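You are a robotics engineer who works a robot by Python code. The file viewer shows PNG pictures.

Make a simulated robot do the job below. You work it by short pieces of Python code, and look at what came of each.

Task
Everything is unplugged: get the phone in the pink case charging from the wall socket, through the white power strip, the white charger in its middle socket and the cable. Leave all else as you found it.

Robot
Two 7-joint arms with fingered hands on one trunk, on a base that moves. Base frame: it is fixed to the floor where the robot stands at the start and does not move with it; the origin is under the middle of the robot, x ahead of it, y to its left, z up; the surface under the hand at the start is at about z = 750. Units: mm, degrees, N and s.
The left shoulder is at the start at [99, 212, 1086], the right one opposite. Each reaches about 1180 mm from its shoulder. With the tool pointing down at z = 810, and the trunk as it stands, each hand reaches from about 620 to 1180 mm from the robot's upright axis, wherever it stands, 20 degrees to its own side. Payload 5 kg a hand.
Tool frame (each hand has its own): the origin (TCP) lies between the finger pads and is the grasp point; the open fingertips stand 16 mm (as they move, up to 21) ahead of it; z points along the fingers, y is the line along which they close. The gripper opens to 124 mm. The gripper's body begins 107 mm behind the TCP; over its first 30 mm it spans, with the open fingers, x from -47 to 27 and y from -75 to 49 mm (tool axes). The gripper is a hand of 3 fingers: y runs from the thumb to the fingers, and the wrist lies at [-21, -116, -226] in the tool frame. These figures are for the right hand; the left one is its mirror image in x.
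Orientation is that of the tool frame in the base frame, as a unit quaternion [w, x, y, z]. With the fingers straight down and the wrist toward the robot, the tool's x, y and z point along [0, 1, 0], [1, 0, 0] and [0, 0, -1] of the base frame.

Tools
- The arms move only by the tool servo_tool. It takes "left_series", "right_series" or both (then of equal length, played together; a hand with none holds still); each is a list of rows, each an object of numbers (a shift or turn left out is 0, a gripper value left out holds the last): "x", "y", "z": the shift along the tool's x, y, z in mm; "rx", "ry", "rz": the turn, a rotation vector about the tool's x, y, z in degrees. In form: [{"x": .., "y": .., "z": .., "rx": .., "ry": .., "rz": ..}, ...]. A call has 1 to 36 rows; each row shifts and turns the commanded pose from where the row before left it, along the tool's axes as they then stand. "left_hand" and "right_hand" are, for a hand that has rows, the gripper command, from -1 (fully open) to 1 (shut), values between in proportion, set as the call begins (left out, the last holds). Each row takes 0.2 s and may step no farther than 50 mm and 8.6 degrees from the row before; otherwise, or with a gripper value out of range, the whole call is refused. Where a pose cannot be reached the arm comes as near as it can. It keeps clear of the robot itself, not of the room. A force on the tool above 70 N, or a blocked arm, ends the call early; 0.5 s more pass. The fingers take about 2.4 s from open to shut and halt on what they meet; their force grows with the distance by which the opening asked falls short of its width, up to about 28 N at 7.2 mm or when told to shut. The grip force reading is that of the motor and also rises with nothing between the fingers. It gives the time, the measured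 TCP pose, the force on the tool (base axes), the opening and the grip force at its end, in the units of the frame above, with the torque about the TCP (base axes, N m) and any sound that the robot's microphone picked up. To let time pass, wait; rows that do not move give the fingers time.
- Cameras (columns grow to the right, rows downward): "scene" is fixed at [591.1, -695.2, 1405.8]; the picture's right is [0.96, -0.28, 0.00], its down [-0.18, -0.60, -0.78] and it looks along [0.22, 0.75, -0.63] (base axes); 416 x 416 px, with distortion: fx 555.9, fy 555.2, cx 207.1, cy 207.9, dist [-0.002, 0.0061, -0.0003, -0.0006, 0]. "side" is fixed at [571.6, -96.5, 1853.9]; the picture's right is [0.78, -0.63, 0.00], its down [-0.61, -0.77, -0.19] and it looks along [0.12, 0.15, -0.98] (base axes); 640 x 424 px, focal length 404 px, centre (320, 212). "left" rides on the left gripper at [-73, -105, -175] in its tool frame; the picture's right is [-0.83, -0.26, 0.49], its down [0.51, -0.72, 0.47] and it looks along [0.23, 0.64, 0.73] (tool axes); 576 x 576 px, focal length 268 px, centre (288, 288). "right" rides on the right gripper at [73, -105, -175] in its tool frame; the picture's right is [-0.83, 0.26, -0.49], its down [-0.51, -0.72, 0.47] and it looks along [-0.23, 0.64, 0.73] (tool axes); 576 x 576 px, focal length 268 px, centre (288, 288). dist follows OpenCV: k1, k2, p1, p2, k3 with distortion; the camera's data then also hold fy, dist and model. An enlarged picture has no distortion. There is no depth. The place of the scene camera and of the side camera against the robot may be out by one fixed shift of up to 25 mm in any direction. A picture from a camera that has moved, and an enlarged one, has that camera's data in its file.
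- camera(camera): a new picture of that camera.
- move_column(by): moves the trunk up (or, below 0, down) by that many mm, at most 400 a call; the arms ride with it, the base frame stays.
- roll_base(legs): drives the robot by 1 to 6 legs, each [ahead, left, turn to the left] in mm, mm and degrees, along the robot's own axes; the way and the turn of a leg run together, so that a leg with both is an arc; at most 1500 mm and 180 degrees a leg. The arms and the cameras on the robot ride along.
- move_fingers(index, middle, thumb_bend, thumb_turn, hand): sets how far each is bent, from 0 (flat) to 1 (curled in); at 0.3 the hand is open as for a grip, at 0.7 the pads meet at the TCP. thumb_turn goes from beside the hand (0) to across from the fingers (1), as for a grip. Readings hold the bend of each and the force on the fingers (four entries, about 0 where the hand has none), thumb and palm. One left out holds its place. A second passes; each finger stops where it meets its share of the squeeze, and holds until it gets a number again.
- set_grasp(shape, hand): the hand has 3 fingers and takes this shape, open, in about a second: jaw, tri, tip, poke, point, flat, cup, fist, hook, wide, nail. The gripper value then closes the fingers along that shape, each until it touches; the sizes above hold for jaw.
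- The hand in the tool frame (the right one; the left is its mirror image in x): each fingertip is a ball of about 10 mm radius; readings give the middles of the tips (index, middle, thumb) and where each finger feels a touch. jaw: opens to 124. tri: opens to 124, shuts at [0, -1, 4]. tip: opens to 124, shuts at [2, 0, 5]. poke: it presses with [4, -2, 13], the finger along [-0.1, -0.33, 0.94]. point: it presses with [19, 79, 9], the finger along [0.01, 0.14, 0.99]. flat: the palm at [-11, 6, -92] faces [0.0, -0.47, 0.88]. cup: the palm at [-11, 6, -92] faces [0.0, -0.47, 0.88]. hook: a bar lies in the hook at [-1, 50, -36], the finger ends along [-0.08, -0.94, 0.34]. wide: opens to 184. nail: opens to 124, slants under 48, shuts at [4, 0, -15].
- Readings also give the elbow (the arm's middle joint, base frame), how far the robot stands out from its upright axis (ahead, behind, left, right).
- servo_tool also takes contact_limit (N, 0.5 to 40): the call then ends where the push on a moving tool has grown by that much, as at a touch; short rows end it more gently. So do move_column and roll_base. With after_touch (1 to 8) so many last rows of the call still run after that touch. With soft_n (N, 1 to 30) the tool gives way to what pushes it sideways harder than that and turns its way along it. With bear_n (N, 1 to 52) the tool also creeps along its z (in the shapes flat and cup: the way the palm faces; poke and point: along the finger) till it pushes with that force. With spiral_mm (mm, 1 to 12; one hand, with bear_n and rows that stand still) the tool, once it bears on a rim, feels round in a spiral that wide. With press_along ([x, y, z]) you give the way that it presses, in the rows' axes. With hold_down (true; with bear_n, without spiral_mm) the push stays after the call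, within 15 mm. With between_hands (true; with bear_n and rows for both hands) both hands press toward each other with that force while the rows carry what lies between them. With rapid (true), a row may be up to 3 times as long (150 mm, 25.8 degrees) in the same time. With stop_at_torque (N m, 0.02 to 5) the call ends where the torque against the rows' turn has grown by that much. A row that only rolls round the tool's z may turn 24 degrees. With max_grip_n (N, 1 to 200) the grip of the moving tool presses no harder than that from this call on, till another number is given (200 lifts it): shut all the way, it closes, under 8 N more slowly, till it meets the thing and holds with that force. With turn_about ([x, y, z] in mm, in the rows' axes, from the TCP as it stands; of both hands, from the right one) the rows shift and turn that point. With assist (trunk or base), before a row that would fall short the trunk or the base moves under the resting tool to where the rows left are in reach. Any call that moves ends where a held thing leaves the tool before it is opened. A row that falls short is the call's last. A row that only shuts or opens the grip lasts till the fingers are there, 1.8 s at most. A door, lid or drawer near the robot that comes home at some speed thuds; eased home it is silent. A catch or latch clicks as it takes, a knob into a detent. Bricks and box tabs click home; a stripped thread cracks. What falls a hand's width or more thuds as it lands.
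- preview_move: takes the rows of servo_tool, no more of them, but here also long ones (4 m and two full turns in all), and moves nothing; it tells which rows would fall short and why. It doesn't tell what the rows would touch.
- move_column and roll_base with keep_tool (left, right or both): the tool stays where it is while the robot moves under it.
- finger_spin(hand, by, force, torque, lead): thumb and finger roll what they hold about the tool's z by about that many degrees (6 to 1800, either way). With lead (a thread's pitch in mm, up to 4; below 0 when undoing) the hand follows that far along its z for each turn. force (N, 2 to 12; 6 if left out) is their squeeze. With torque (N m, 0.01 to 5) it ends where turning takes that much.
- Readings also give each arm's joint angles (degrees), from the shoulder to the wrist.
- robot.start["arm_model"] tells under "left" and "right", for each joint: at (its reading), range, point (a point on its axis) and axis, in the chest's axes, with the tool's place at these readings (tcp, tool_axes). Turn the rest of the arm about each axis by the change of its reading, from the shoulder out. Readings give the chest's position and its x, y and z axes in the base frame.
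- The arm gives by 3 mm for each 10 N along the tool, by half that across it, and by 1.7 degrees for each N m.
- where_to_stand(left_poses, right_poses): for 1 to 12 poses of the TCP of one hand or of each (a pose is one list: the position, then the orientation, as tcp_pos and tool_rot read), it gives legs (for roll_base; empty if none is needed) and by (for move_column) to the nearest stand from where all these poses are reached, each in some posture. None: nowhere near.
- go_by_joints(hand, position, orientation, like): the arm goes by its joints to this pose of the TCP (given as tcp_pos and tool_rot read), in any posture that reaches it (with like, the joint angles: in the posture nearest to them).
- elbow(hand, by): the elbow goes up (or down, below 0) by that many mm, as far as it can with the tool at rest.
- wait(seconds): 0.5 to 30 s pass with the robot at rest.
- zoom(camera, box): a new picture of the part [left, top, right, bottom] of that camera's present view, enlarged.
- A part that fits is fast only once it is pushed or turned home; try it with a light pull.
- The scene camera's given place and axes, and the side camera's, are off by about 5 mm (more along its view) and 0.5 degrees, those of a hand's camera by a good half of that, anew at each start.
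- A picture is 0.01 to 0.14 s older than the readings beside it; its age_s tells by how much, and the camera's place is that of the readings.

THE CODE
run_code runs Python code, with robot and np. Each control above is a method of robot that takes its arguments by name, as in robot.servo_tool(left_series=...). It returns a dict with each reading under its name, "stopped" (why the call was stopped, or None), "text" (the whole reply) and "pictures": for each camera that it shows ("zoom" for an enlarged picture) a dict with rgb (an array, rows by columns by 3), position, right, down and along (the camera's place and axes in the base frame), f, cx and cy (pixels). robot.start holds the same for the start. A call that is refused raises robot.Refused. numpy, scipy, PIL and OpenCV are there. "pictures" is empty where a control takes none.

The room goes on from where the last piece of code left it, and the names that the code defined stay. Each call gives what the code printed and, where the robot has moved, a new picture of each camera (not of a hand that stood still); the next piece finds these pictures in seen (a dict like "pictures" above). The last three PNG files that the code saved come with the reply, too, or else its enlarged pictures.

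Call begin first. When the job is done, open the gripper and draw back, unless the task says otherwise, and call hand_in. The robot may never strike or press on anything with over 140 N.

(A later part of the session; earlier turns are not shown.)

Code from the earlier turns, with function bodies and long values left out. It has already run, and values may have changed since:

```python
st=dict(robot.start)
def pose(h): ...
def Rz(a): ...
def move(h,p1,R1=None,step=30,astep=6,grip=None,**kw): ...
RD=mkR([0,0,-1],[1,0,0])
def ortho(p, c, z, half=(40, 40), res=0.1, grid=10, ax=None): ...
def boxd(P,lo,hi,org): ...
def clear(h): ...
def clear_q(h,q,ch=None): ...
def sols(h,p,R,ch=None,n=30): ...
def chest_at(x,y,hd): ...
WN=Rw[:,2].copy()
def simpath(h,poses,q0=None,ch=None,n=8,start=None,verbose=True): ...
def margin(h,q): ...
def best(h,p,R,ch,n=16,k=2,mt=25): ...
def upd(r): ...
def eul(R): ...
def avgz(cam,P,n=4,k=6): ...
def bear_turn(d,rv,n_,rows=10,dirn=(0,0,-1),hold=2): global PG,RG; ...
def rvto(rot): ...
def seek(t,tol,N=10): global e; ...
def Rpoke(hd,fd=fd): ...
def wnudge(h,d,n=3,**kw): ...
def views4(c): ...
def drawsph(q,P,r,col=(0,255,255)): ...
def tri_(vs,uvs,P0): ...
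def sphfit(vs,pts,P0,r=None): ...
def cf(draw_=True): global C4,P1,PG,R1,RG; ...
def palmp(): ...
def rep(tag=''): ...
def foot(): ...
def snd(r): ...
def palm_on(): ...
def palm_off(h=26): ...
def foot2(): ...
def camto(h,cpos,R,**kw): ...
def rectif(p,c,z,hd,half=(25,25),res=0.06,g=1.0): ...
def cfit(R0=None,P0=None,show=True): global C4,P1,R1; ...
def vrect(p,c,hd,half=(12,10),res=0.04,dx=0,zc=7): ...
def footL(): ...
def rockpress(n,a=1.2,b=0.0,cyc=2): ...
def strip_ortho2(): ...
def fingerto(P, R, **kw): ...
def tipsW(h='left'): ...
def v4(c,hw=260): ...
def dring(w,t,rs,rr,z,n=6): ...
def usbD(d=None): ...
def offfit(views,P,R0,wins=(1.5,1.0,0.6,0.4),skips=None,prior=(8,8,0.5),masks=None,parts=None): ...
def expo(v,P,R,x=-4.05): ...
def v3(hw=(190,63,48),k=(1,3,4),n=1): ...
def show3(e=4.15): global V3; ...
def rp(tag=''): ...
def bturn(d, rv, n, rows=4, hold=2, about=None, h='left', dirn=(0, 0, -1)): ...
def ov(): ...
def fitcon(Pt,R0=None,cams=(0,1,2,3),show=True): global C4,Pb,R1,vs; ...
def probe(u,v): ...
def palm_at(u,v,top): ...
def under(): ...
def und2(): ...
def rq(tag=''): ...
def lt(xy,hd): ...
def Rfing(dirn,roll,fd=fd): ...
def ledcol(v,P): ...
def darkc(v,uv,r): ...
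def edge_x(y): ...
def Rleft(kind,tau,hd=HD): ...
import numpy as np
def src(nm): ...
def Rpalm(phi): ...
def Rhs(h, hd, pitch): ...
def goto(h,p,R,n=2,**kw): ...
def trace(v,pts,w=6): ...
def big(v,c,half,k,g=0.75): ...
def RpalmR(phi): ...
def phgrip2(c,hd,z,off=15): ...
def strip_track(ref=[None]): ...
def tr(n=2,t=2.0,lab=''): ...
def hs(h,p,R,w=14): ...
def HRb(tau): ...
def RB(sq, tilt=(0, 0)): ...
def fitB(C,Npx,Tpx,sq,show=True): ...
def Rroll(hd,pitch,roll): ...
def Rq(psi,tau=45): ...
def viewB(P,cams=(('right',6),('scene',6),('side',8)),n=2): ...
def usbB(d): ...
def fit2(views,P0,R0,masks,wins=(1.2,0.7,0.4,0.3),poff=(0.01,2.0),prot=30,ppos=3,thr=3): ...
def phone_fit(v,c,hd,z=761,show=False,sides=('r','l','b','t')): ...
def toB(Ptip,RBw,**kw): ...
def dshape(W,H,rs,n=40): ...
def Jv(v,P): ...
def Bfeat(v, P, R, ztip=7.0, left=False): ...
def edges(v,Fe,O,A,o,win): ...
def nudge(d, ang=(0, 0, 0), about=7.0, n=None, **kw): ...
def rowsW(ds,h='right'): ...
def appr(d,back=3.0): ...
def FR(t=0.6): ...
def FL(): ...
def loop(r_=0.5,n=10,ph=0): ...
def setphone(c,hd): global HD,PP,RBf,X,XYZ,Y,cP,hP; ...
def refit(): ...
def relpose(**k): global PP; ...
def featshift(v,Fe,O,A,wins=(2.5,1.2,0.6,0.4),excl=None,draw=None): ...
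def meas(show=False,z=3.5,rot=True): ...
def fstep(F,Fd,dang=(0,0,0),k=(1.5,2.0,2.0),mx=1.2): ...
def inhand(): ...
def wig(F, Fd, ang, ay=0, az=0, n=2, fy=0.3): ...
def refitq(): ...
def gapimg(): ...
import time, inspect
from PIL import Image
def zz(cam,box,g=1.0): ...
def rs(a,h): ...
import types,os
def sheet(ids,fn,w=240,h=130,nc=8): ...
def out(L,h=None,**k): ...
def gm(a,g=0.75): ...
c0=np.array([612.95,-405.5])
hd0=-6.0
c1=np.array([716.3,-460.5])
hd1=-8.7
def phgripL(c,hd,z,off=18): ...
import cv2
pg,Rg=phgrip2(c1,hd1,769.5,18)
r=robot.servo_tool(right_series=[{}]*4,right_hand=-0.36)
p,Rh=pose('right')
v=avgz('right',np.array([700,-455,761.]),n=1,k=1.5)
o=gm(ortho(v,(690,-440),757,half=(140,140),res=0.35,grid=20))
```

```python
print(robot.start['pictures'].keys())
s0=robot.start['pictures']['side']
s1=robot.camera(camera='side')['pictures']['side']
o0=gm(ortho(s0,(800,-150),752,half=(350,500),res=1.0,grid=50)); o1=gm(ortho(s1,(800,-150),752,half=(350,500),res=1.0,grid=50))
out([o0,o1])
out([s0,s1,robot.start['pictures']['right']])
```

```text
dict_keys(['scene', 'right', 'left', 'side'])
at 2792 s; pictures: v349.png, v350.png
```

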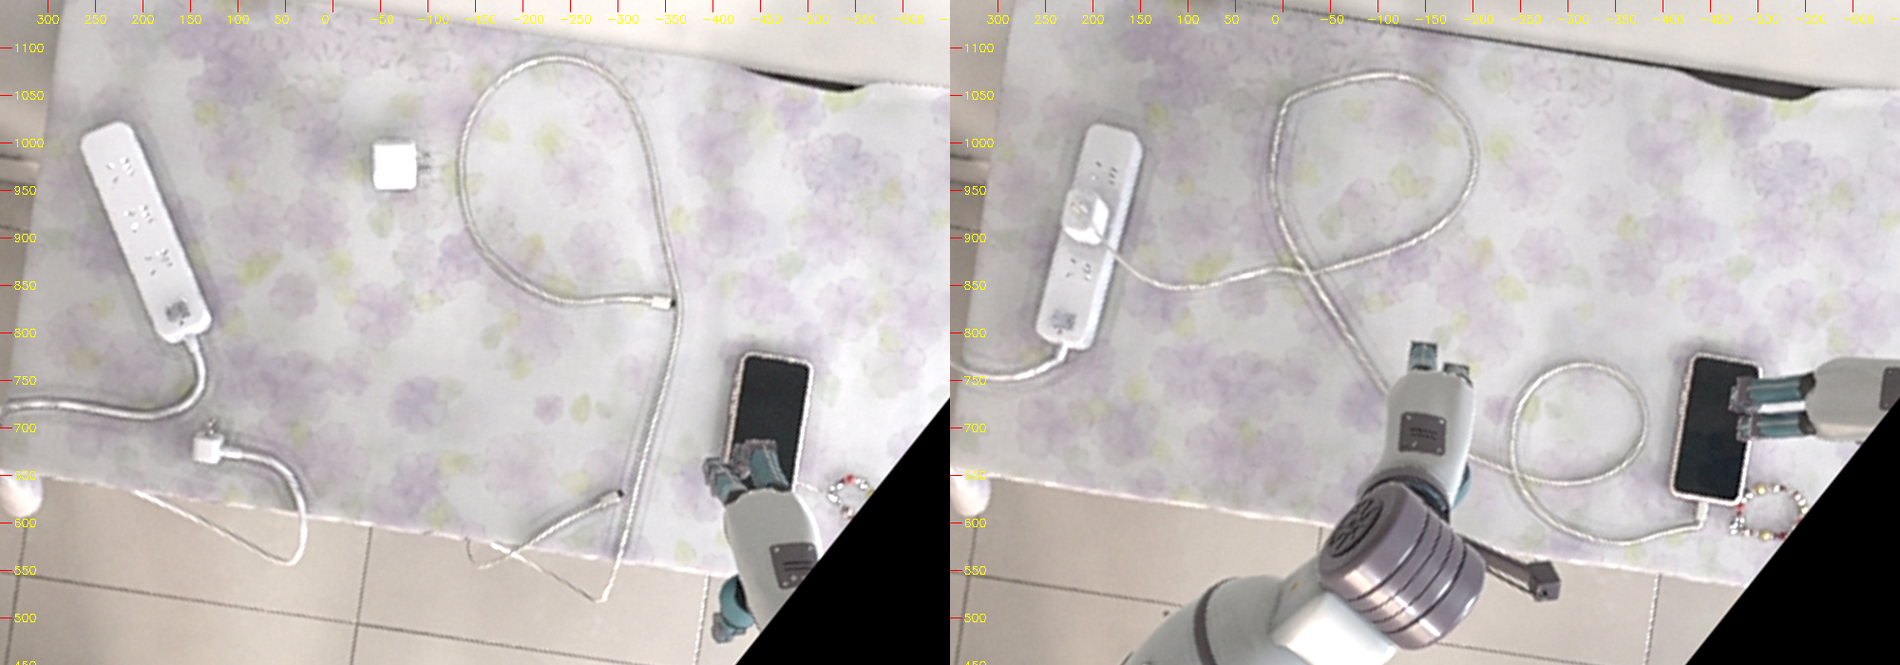

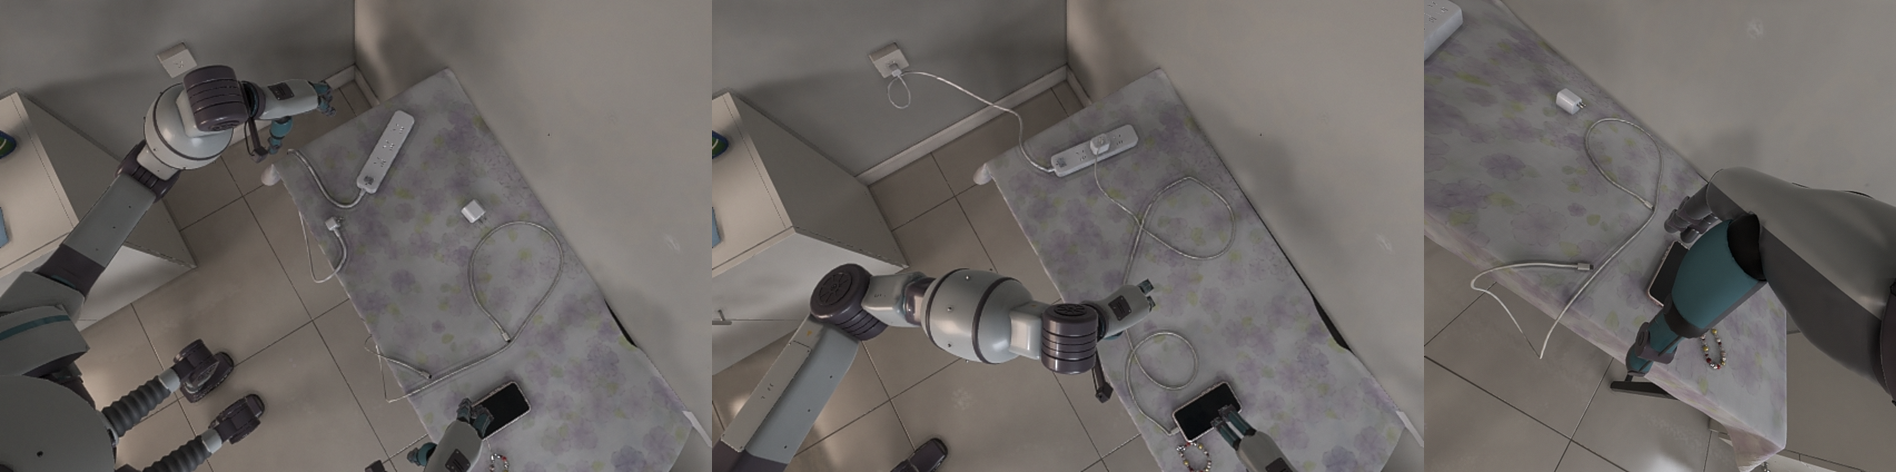

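```python
r=robot.set_grasp(shape='poke',hand='right'); upd(r)
print(st['right_fingertips'])
p,Rh=pose('right')
Rk=Rz(80)@RD
tipo=np.array([4,-2,13.])
def tipto(P,R,**kw): return move('right',np.array(P,float)-R@tipo,R,**kw)
simpath('right',[(np.array([630,-522,775.])-Rk@tipo,Rk),(np.array([620,-590,752.])-Rk@tipo,Rk)])
tipto([630,-521,800],Rk,step=20); goto('right',np.array([630,-521,775.])-Rk@tipo,Rk)
print(tipsW('right'))
v=avgz('right',np.array([630,-521,755.]),n=1,k=2)
o=gm(ortho(v,(630,-540),753,half=(80,90),res=0.25,grid=20))
t=tipsW('right')[0]; cv2.circle(o,(int((-540+90-t[1])/0.25),int((710-t[0])/0.25)),40,(0,255,255),1)
out([o,v])
```

```text
[[3.2, 8.1, 5.8], [-13.0, -3.3, -54.0], [14.0, -0.1, -44.1]]
[ 634. -521.  788.] [118.  49. -99.  78. 123. -57. -65.] {'cab': 995, 'items': 947, 'table': 188, 'wallL': 1337} [ 241. -815. 1112.]
[ 624. -589.  765.] [116.  53. -98.  75. 125. -59. -72.] {'cab': 995, 'items': 947, 'table': 165, 'wallL': 1337} [ 216. -837. 1101.]
[[ 630.63 -517.28  783.78]
 [ 646.4  -524.8   843.66]
 [ 623.84 -520.44  837.27]]
at 2796 s; pictures: scene, right, side, v351.png
```

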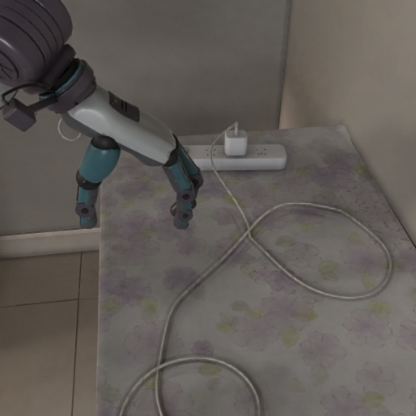

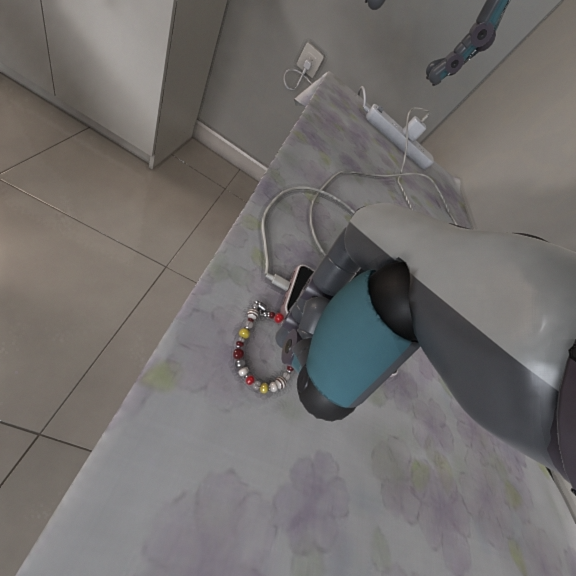

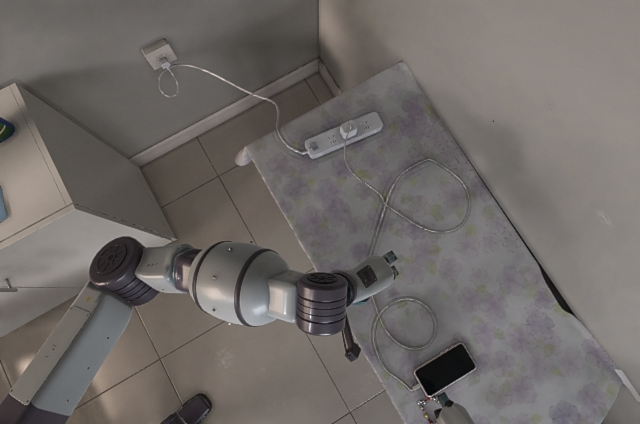

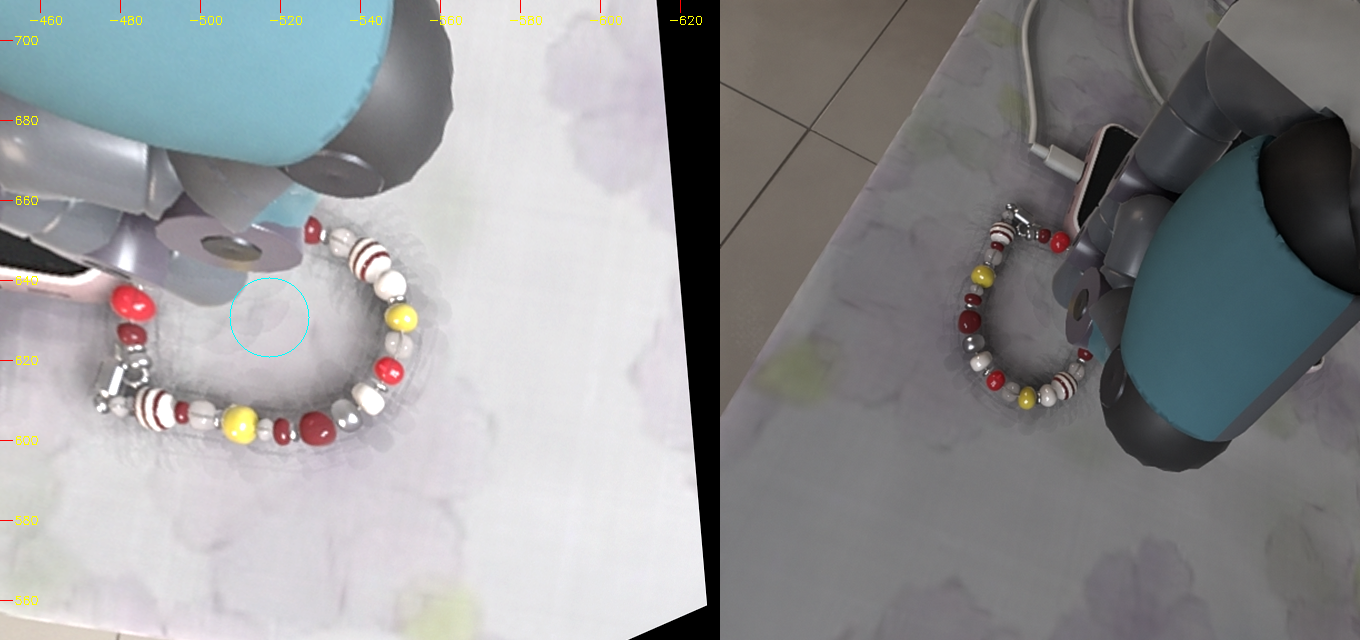

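```python
p,Rh=pose('right')
move('right',p+[-2,-6,-14],Rk,step=5)
p,Rh=pose('right')
move('right',p+[0,0,-13],Rk,step=1.5,contact_limit=2.5)
print(st['stopped'],tipsW('right')[0],st['right_ft_force'])
p,Rh=pose('right')
z=p[2]+1.0
move('right',np.r_[p[:2]+[-2,-10],z],Rk,step=4)
print(tipsW('right')[0],FR())
move('right',np.r_[p[:2]+[-9,-58],z],Rk,step=5,contact_limit=3)
print(st['stopped'],tipsW('right')[0],FR())
v=avgz('right',np.array([630,-550,755.]),n=1,k=2)
o=gm(ortho(v,(630,-550),753,half=(80,100),res=0.25,grid=20))
out([o,v]); print(strip_track())
```

```text
STOPPED stopped in row 8 (right hand): the force on the tool changed by as much as was asked; the commanded pose now lies on the row's line, as far along as the tool got
MISS right 5.9 0.1
stopped in row 8 (right hand): the force on the tool changed by as much as was asked; the commanded pose now lies on the row's line, as far along as the tool got [ 627.43 -522.17  761.11] [-0.4, 0.0, -0.5]
[ 625.43 -531.17  762.81] [ 0.25 -0.28  0.21]
STOPPED stopped in row 9 (right hand): the force on the tool changed by as much as was asked; the commanded pose now lies on the row's line, as far along as the tool got
MISS right 15.3 0.5
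stopped in row 9 (right hand): the force on the tool changed by as much as was asked; the commanded pose now lies on the row's line, as far along as the tool got [ 622.47 -564.83  760.86] [ 0.04 -0.26  1.39]
[906.71 182.18 -14.29   0.47]
at 2804 s; pictures: scene, right, side, v352.png
```

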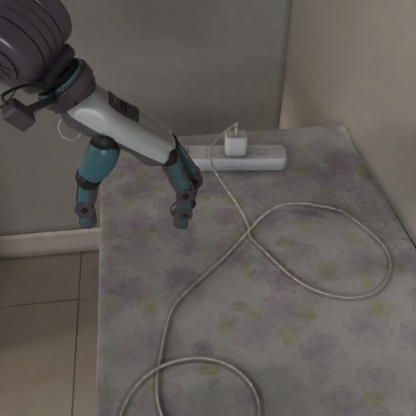

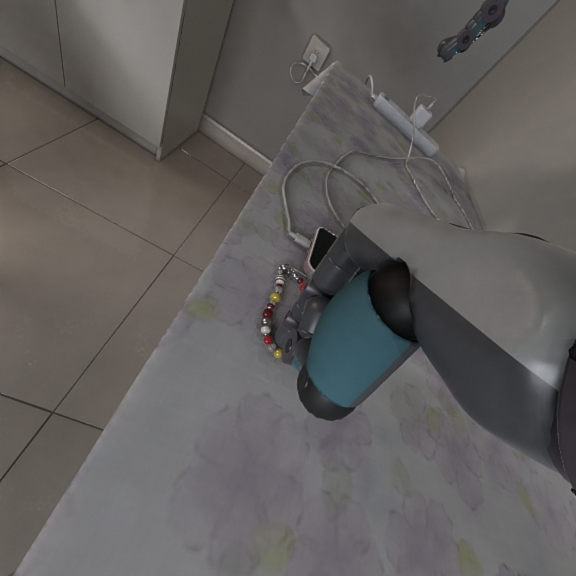

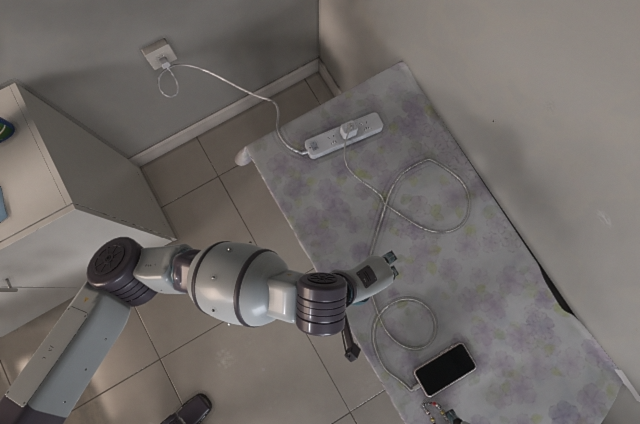

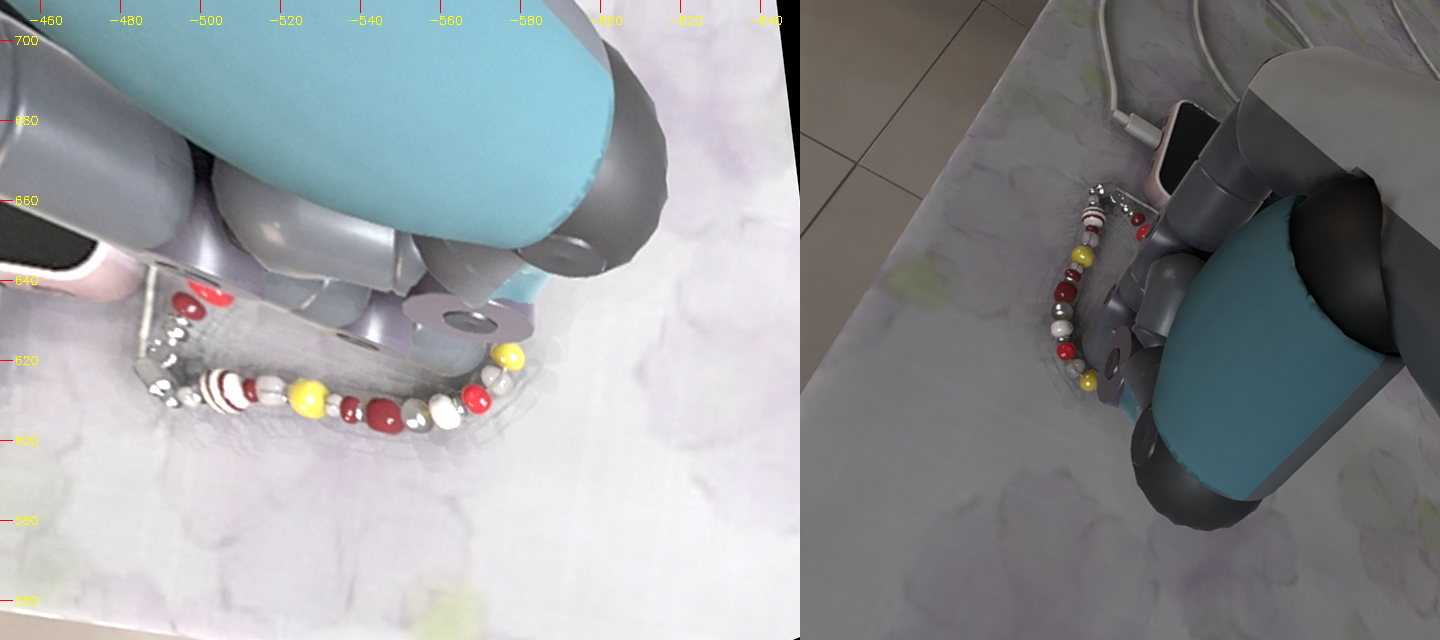

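```python
p,Rh=pose('right')
move('right',p+[0,0,1.3],Rk,step=2)
p,Rh=pose('right'); print(tipsW('right')[0])
move('right',p+[-2,-25,0.3],Rk,step=4)
print(st['stopped'],tipsW('right')[0],FR())
p,Rh=pose('right')
move('right',p+[0,4,20],Rk,step=5); move('right',p+[0,0,130],Rk,step=20)
v=avgz('right',np.array([660,-520,755.]),n=1,k=1.5)
res=phone_fit(v,c1,hd1,show=True)
o=gm(ortho(v,(660,-520),753,half=(140,140),res=0.35,grid=20))
out([o,v]); print(strip_track())
```

```text
[ 620.96 -565.5   762.31]
None [ 617.76 -590.2   761.11] [0.1  0.12 0.59]
phone [ 714.82 -457.74   -9.51   34.81   72.6 ] n 45 med 0.195
[906.57 181.59 -14.72   0.47]
at 2810 s; pictures: scene, right, side, v353.png
```

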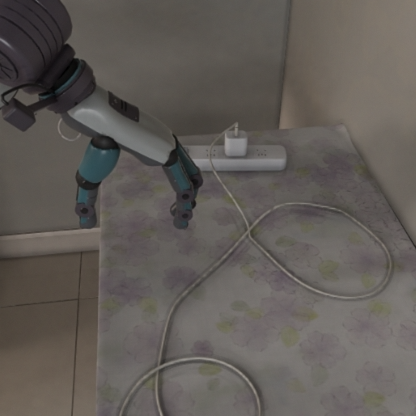

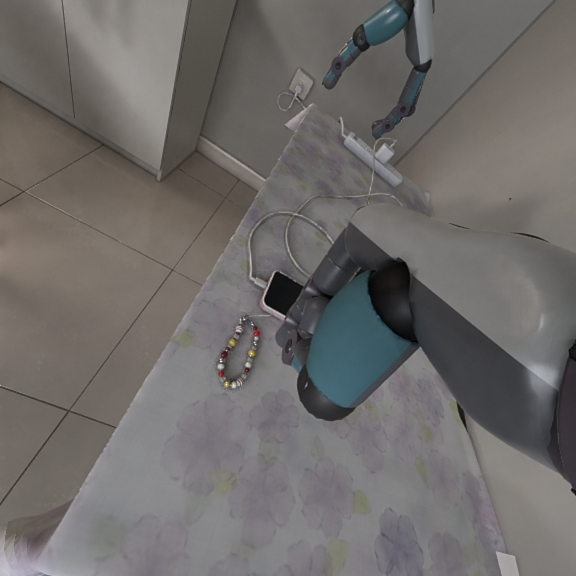

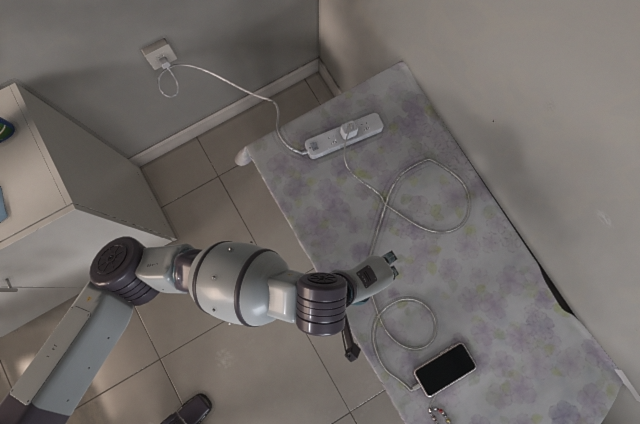

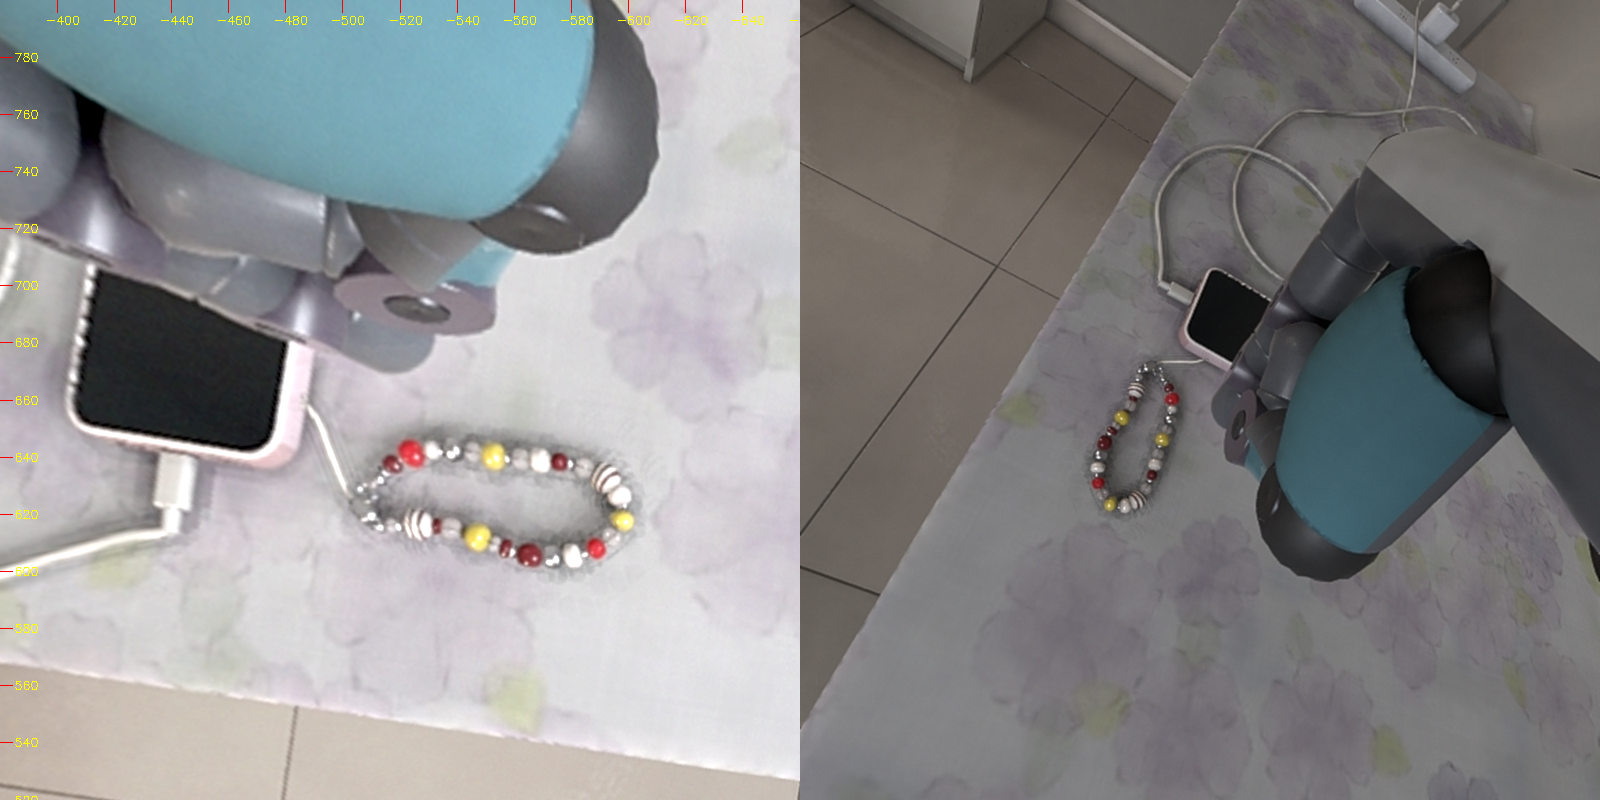

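```python
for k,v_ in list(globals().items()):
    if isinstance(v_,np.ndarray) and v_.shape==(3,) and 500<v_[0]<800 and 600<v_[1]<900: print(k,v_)
print(st['stands out'],st['chest position'],st['chest axes'],st['trunk travel left (down, up)'])
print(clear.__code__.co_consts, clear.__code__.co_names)
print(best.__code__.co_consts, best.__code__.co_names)
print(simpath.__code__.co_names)
names=[k for k,v_ in globals().items() if isinstance(v_,types.FunctionType) and v_.__module__==wig.__module__]
print(names[:110])
Image.open('v273.png').save('o0.png'); Image.open('v276.png').save('o1.png')
```

```text
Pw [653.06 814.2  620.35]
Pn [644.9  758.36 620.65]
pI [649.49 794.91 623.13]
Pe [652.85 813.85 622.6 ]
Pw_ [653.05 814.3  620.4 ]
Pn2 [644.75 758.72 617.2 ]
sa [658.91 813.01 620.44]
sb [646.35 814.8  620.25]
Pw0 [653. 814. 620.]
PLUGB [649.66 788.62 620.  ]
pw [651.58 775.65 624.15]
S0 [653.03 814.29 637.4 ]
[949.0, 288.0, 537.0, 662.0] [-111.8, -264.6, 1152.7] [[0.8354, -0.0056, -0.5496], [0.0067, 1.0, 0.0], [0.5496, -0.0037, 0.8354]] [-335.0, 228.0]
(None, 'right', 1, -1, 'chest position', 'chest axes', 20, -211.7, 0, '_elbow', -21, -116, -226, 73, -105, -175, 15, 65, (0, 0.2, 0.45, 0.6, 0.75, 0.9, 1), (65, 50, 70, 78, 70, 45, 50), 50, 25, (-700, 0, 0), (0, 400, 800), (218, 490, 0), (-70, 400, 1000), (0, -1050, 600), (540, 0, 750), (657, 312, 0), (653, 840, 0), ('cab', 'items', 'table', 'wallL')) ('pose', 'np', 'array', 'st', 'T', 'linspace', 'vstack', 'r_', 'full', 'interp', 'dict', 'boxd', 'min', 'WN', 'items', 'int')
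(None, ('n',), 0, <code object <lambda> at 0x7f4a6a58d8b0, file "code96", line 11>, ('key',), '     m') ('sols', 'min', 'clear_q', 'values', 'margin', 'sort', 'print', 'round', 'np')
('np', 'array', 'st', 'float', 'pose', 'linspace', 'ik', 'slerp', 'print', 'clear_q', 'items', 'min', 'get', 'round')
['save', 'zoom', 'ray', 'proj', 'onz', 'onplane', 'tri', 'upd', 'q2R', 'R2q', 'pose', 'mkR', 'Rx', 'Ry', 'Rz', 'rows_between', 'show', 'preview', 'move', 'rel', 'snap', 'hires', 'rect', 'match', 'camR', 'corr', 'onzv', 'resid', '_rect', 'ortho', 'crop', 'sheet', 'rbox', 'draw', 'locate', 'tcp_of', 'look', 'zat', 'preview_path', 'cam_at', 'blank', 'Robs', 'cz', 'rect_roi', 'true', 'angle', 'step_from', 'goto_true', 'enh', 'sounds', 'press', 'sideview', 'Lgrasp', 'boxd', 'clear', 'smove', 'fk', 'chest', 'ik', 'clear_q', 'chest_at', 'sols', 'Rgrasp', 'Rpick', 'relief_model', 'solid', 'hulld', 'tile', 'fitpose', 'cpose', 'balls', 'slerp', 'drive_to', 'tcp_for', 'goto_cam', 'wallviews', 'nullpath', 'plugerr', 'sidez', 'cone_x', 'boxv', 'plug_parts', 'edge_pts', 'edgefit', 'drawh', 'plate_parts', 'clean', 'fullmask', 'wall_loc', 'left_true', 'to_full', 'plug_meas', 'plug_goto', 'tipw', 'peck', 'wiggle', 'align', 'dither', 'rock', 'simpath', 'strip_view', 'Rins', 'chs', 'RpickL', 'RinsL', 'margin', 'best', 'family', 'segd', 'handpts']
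at 2810 s; pictures: o0.png, o1.png
```

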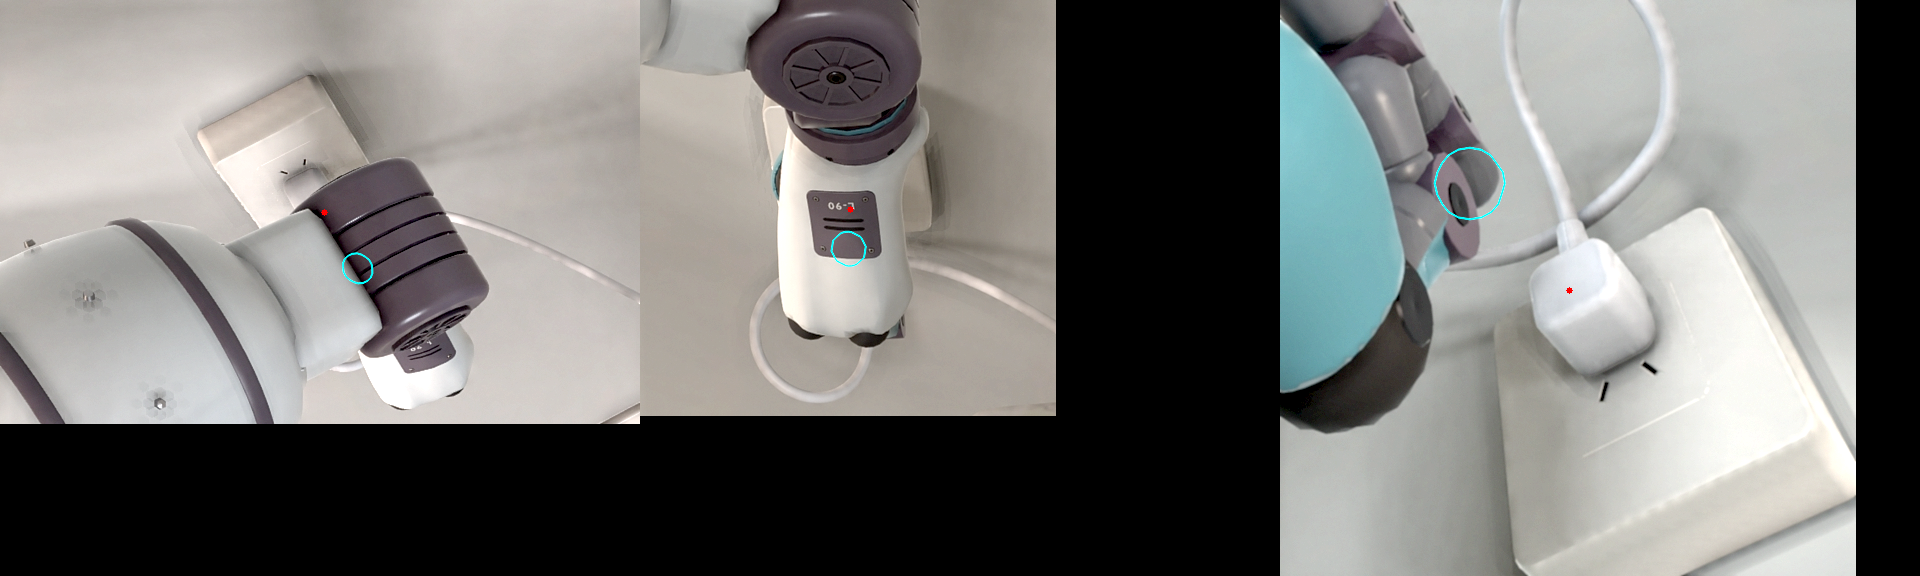

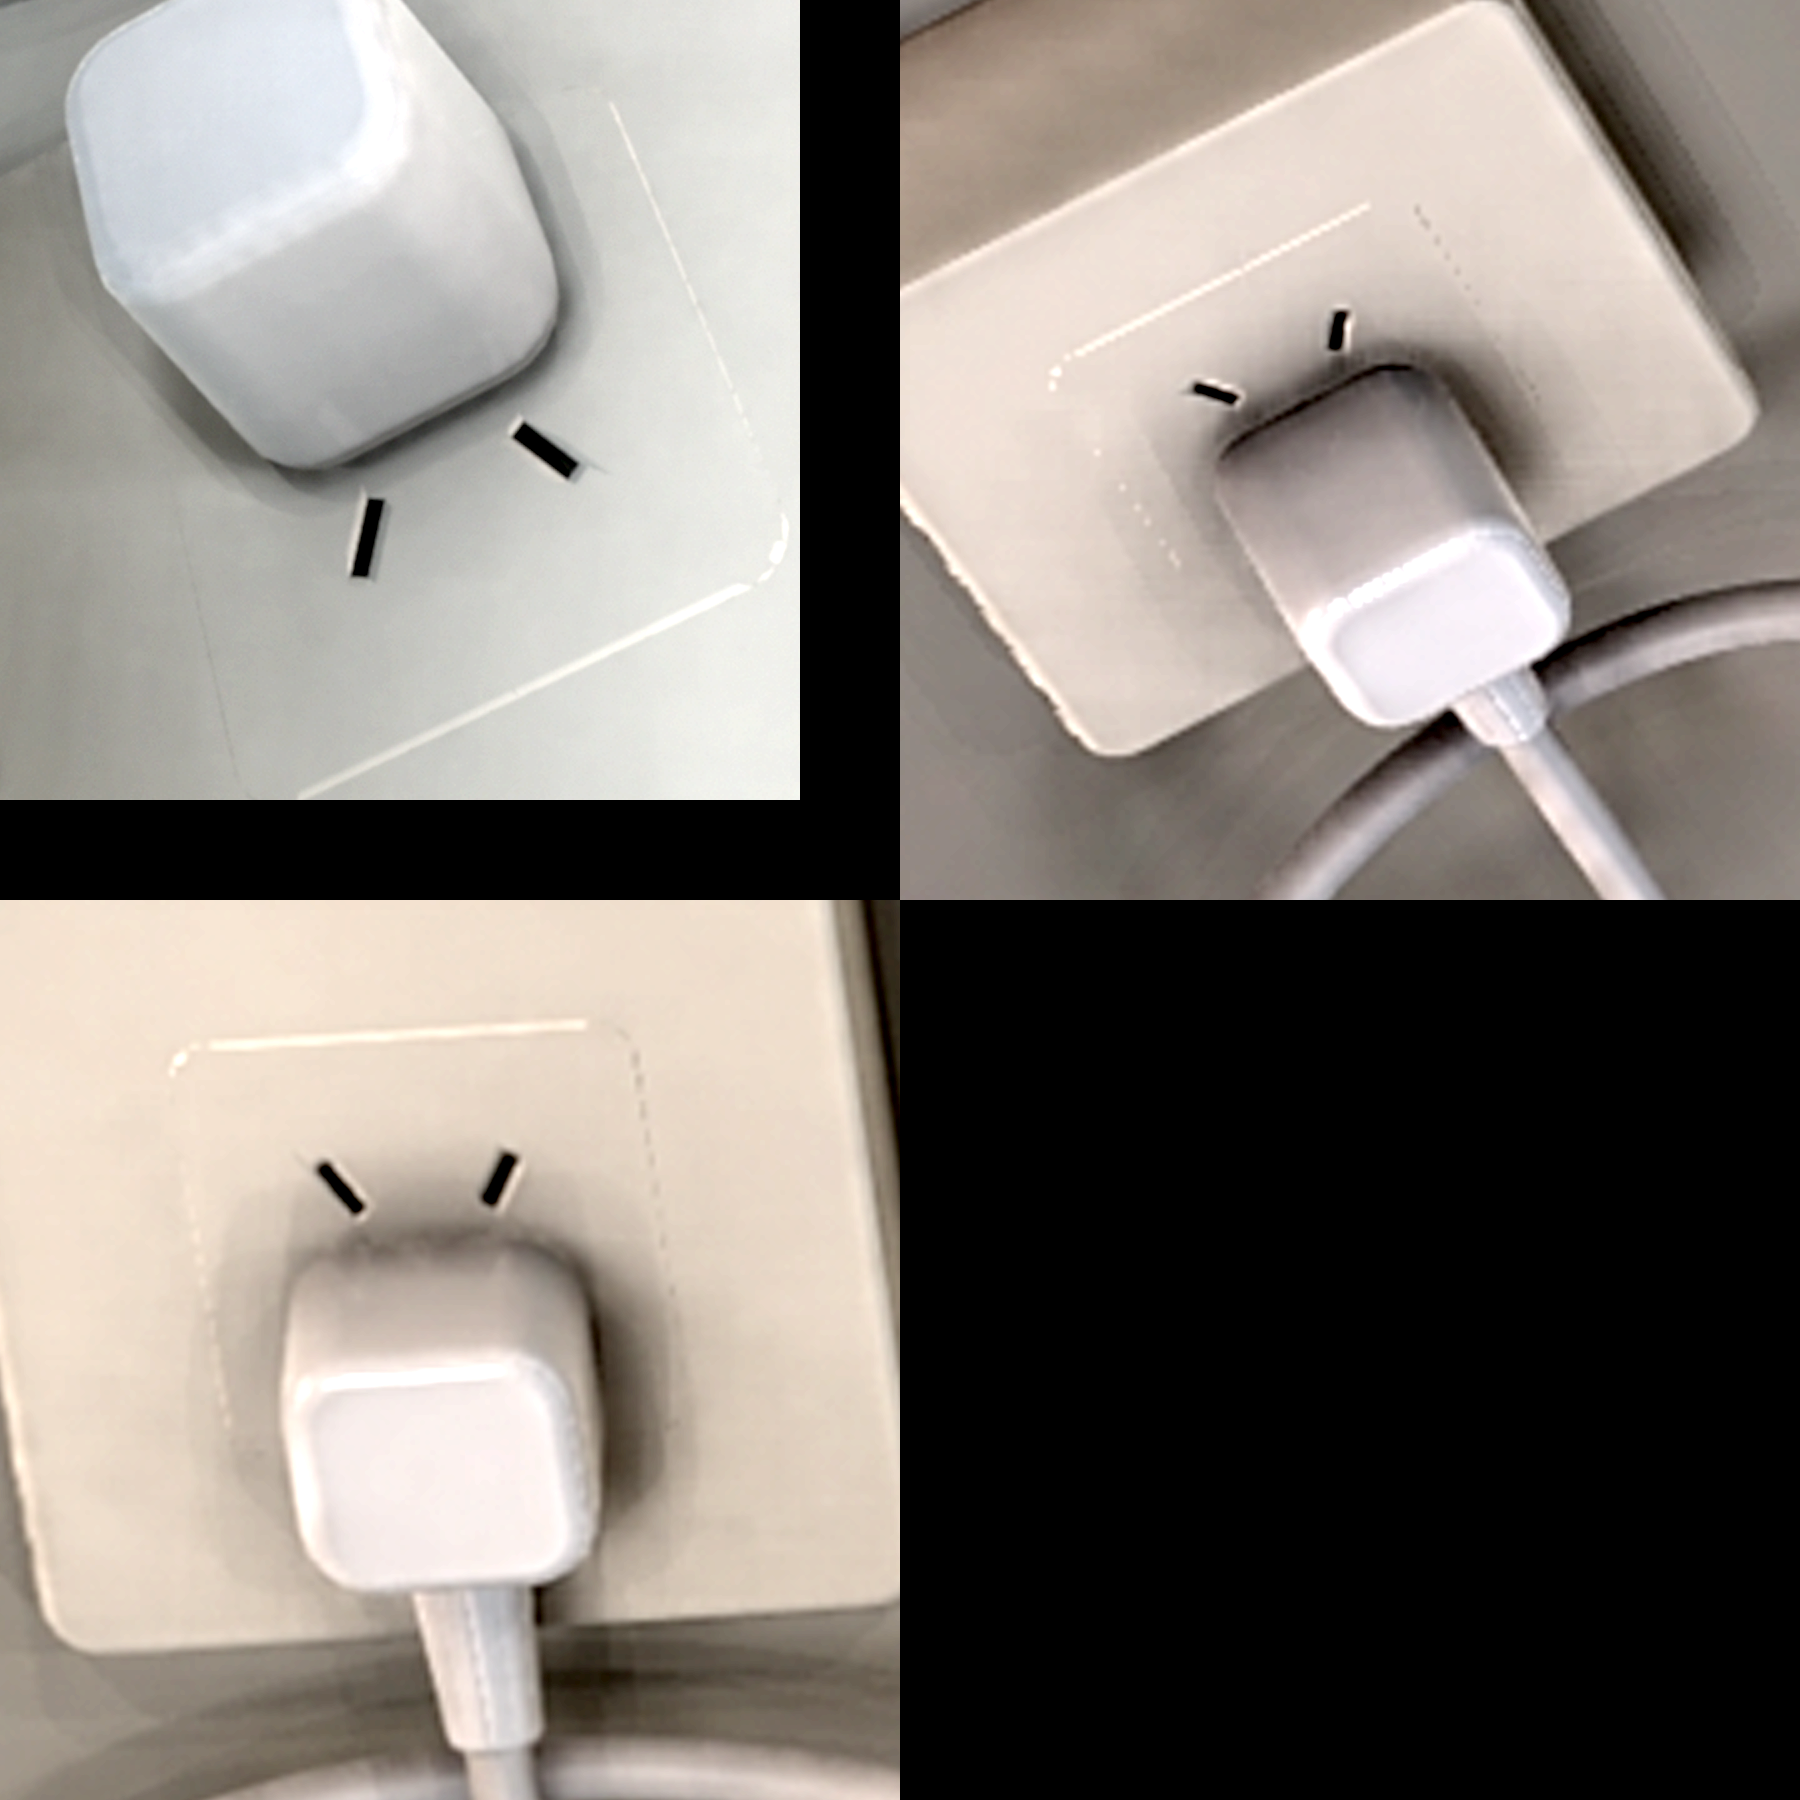

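```python
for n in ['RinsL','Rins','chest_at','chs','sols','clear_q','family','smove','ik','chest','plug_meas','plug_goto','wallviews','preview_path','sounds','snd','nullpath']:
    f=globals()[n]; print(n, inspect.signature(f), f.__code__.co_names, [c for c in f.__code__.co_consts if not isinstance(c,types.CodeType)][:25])
print(WN, globals().get('WX'), globals().get('WU'))
print(st['left_joint angles'], robot.start['arm_model']['left'].keys())
```

```text
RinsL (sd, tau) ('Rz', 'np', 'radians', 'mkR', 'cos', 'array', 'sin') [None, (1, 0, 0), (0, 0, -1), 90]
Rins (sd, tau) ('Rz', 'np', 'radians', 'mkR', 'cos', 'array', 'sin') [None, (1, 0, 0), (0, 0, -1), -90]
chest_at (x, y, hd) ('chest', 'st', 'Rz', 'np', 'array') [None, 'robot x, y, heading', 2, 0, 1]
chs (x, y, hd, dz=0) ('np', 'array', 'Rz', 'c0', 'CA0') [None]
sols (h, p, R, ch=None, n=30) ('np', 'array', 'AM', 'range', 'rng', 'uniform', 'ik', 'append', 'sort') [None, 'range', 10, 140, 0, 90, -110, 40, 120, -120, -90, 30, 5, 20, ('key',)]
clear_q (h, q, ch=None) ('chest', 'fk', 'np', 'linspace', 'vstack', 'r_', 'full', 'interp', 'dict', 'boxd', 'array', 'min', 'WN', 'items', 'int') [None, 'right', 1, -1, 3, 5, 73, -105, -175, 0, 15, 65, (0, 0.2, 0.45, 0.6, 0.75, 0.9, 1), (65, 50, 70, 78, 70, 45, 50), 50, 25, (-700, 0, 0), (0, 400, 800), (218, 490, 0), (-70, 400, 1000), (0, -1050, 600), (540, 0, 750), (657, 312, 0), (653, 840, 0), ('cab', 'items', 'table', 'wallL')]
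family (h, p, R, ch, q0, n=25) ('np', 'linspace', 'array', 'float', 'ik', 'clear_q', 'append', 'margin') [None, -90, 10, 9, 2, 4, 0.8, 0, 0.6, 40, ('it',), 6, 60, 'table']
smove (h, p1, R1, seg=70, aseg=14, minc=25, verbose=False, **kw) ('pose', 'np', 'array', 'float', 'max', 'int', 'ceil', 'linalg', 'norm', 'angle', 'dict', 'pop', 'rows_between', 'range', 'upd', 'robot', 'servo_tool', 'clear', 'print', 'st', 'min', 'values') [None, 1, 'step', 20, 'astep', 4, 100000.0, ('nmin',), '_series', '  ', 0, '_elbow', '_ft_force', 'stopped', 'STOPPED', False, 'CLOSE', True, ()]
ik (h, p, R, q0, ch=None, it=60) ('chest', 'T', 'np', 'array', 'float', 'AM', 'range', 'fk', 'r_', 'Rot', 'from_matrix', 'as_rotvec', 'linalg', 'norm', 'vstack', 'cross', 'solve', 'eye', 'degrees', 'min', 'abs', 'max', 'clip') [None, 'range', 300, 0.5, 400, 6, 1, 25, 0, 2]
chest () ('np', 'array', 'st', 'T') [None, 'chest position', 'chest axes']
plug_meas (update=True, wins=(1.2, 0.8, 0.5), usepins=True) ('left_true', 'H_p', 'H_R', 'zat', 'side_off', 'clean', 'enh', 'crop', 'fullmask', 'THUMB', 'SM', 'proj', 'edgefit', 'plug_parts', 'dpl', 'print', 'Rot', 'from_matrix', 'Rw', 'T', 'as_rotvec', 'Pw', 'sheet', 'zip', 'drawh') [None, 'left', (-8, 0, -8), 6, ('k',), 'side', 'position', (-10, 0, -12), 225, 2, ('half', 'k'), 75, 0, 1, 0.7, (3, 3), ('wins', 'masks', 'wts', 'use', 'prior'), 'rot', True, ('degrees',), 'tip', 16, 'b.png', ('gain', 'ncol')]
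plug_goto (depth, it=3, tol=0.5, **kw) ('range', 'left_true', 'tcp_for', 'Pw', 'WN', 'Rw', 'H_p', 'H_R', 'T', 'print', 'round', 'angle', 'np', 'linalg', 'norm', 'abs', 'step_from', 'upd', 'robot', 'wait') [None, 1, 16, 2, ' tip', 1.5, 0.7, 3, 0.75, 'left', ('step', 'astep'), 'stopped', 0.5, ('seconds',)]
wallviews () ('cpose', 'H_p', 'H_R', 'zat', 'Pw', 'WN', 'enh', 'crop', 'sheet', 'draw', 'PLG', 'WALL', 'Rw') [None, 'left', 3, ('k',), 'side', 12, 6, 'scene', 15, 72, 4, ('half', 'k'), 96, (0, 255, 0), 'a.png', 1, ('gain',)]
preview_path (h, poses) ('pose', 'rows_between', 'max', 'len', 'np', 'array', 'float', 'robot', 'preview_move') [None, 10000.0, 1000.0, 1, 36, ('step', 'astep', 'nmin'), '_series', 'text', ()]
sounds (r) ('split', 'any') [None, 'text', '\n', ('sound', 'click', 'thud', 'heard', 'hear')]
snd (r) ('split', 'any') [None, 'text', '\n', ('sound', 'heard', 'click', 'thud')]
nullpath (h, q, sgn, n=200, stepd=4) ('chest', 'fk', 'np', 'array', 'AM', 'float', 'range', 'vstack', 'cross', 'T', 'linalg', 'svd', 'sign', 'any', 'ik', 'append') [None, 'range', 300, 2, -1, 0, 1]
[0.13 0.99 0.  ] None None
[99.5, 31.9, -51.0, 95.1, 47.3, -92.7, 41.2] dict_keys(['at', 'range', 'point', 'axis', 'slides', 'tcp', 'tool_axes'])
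at 2810 s; pictures: none, as the robot has not moved
```

```python
WNn=np.array(WN,float); WNn/=np.linalg.norm(WNn); WT=np.array([WNn[1],-WNn[0],0]); print(WNn,WT)
def Rwall(sd,tau,yaw=0):
    z=Rz(yaw)@(WNn*np.cos(np.radians(tau))+np.array([0,0,-1.])*np.sin(np.radians(tau))); y=Rz(yaw)@(sd*WT)
    return np.column_stack([np.cross(y,z),y,z])
Pg=np.array([650.7,796.5,621.])
ch=chest_at(0,0,0); print(ch)
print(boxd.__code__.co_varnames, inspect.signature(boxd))
def chz(x,y,hd,dz=0):
    c,A=chest_at(x,y,hd); return (c+np.array([0,0,dz]),A)
res=[]
t0=time.time()
for (x,y,hd) in [(100,-20,30),(150,0,45),(150,0,20),(200,20,40),(200,20,60),(100,-50,50)]:
  for sd in (1,-1):
    for tau in (10,40):
        R=Rwall(sd,tau); chh=chz(x,y,hd,-60)
        S=sols('left',Pg,R,chh,n=8)
        bb=None
        for q in S:
            q=np.array(q if not isinstance(q,tuple) else q[-1])
            cl=clear_q('left',q,chh); cl=cl[0] if isinstance(cl,tuple) else cl
            sc=min(cl['cab'],cl['items'],cl['table'],cl['wallL']+60)
            m=margin('left',q)
            if bb is None or min(sc,3*m)>bb[0]: bb=(min(sc,3*m),cl,round(float(m)),np.round(q))
        print((x,y,hd),sd,tau,bb)
  if time.time()-t0>40: break
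```

```text
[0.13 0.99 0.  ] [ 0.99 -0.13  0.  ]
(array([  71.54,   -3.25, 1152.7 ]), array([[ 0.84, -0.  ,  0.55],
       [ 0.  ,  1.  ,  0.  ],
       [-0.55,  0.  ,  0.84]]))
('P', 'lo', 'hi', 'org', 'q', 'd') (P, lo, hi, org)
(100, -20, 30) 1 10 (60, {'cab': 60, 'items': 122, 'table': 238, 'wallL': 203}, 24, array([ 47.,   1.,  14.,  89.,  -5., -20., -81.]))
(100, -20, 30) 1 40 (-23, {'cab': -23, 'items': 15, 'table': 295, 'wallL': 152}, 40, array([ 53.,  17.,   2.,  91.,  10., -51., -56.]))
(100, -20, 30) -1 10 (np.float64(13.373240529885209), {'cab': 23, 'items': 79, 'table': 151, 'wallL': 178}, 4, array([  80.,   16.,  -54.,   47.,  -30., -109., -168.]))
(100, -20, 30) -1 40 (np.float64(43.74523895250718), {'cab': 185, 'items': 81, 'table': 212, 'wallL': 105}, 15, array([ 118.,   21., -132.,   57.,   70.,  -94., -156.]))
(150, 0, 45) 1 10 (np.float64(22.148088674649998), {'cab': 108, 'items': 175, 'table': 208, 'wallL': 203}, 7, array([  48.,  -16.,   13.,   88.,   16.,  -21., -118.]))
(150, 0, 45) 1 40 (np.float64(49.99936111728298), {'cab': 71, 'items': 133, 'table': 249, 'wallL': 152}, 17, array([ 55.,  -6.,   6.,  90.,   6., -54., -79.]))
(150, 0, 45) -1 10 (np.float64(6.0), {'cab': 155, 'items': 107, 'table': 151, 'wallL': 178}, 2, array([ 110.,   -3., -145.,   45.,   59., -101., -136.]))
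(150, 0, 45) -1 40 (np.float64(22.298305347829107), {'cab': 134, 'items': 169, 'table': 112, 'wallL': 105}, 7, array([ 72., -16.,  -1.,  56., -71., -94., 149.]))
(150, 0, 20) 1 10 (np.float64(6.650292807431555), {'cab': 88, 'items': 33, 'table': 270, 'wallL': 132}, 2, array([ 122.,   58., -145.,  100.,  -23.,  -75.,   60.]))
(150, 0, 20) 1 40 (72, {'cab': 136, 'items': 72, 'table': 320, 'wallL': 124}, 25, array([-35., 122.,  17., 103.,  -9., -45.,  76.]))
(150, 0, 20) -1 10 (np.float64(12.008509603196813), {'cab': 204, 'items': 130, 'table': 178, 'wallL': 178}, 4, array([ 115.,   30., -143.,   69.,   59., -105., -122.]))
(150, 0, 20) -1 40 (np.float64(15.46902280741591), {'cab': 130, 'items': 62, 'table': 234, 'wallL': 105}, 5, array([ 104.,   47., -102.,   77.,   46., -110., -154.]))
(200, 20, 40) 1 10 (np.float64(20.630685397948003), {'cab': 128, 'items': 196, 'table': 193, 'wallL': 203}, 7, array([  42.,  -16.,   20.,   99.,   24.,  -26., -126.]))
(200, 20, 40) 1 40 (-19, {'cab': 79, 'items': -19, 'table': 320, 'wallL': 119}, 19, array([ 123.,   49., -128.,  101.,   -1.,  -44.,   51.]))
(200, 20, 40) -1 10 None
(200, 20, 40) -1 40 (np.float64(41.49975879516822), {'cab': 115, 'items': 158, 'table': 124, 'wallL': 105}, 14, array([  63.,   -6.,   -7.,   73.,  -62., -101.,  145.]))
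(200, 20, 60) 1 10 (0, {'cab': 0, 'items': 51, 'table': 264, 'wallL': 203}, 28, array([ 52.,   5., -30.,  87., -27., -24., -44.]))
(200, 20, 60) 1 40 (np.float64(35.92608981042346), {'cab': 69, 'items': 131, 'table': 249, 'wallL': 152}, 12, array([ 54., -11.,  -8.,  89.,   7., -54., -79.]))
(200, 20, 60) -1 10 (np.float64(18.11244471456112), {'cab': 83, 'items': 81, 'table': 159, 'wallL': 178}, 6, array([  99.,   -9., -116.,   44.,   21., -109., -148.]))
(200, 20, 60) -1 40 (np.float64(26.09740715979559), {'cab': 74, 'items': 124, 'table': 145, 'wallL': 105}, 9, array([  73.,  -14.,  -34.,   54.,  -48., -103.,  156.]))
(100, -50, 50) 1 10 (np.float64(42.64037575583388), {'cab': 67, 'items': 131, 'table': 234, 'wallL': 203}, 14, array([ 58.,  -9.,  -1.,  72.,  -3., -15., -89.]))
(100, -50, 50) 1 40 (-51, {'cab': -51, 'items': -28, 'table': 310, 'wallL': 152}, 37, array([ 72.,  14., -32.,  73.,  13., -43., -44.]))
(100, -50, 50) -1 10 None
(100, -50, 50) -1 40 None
at 2810 s; pictures: none, as the robot has not moved
```

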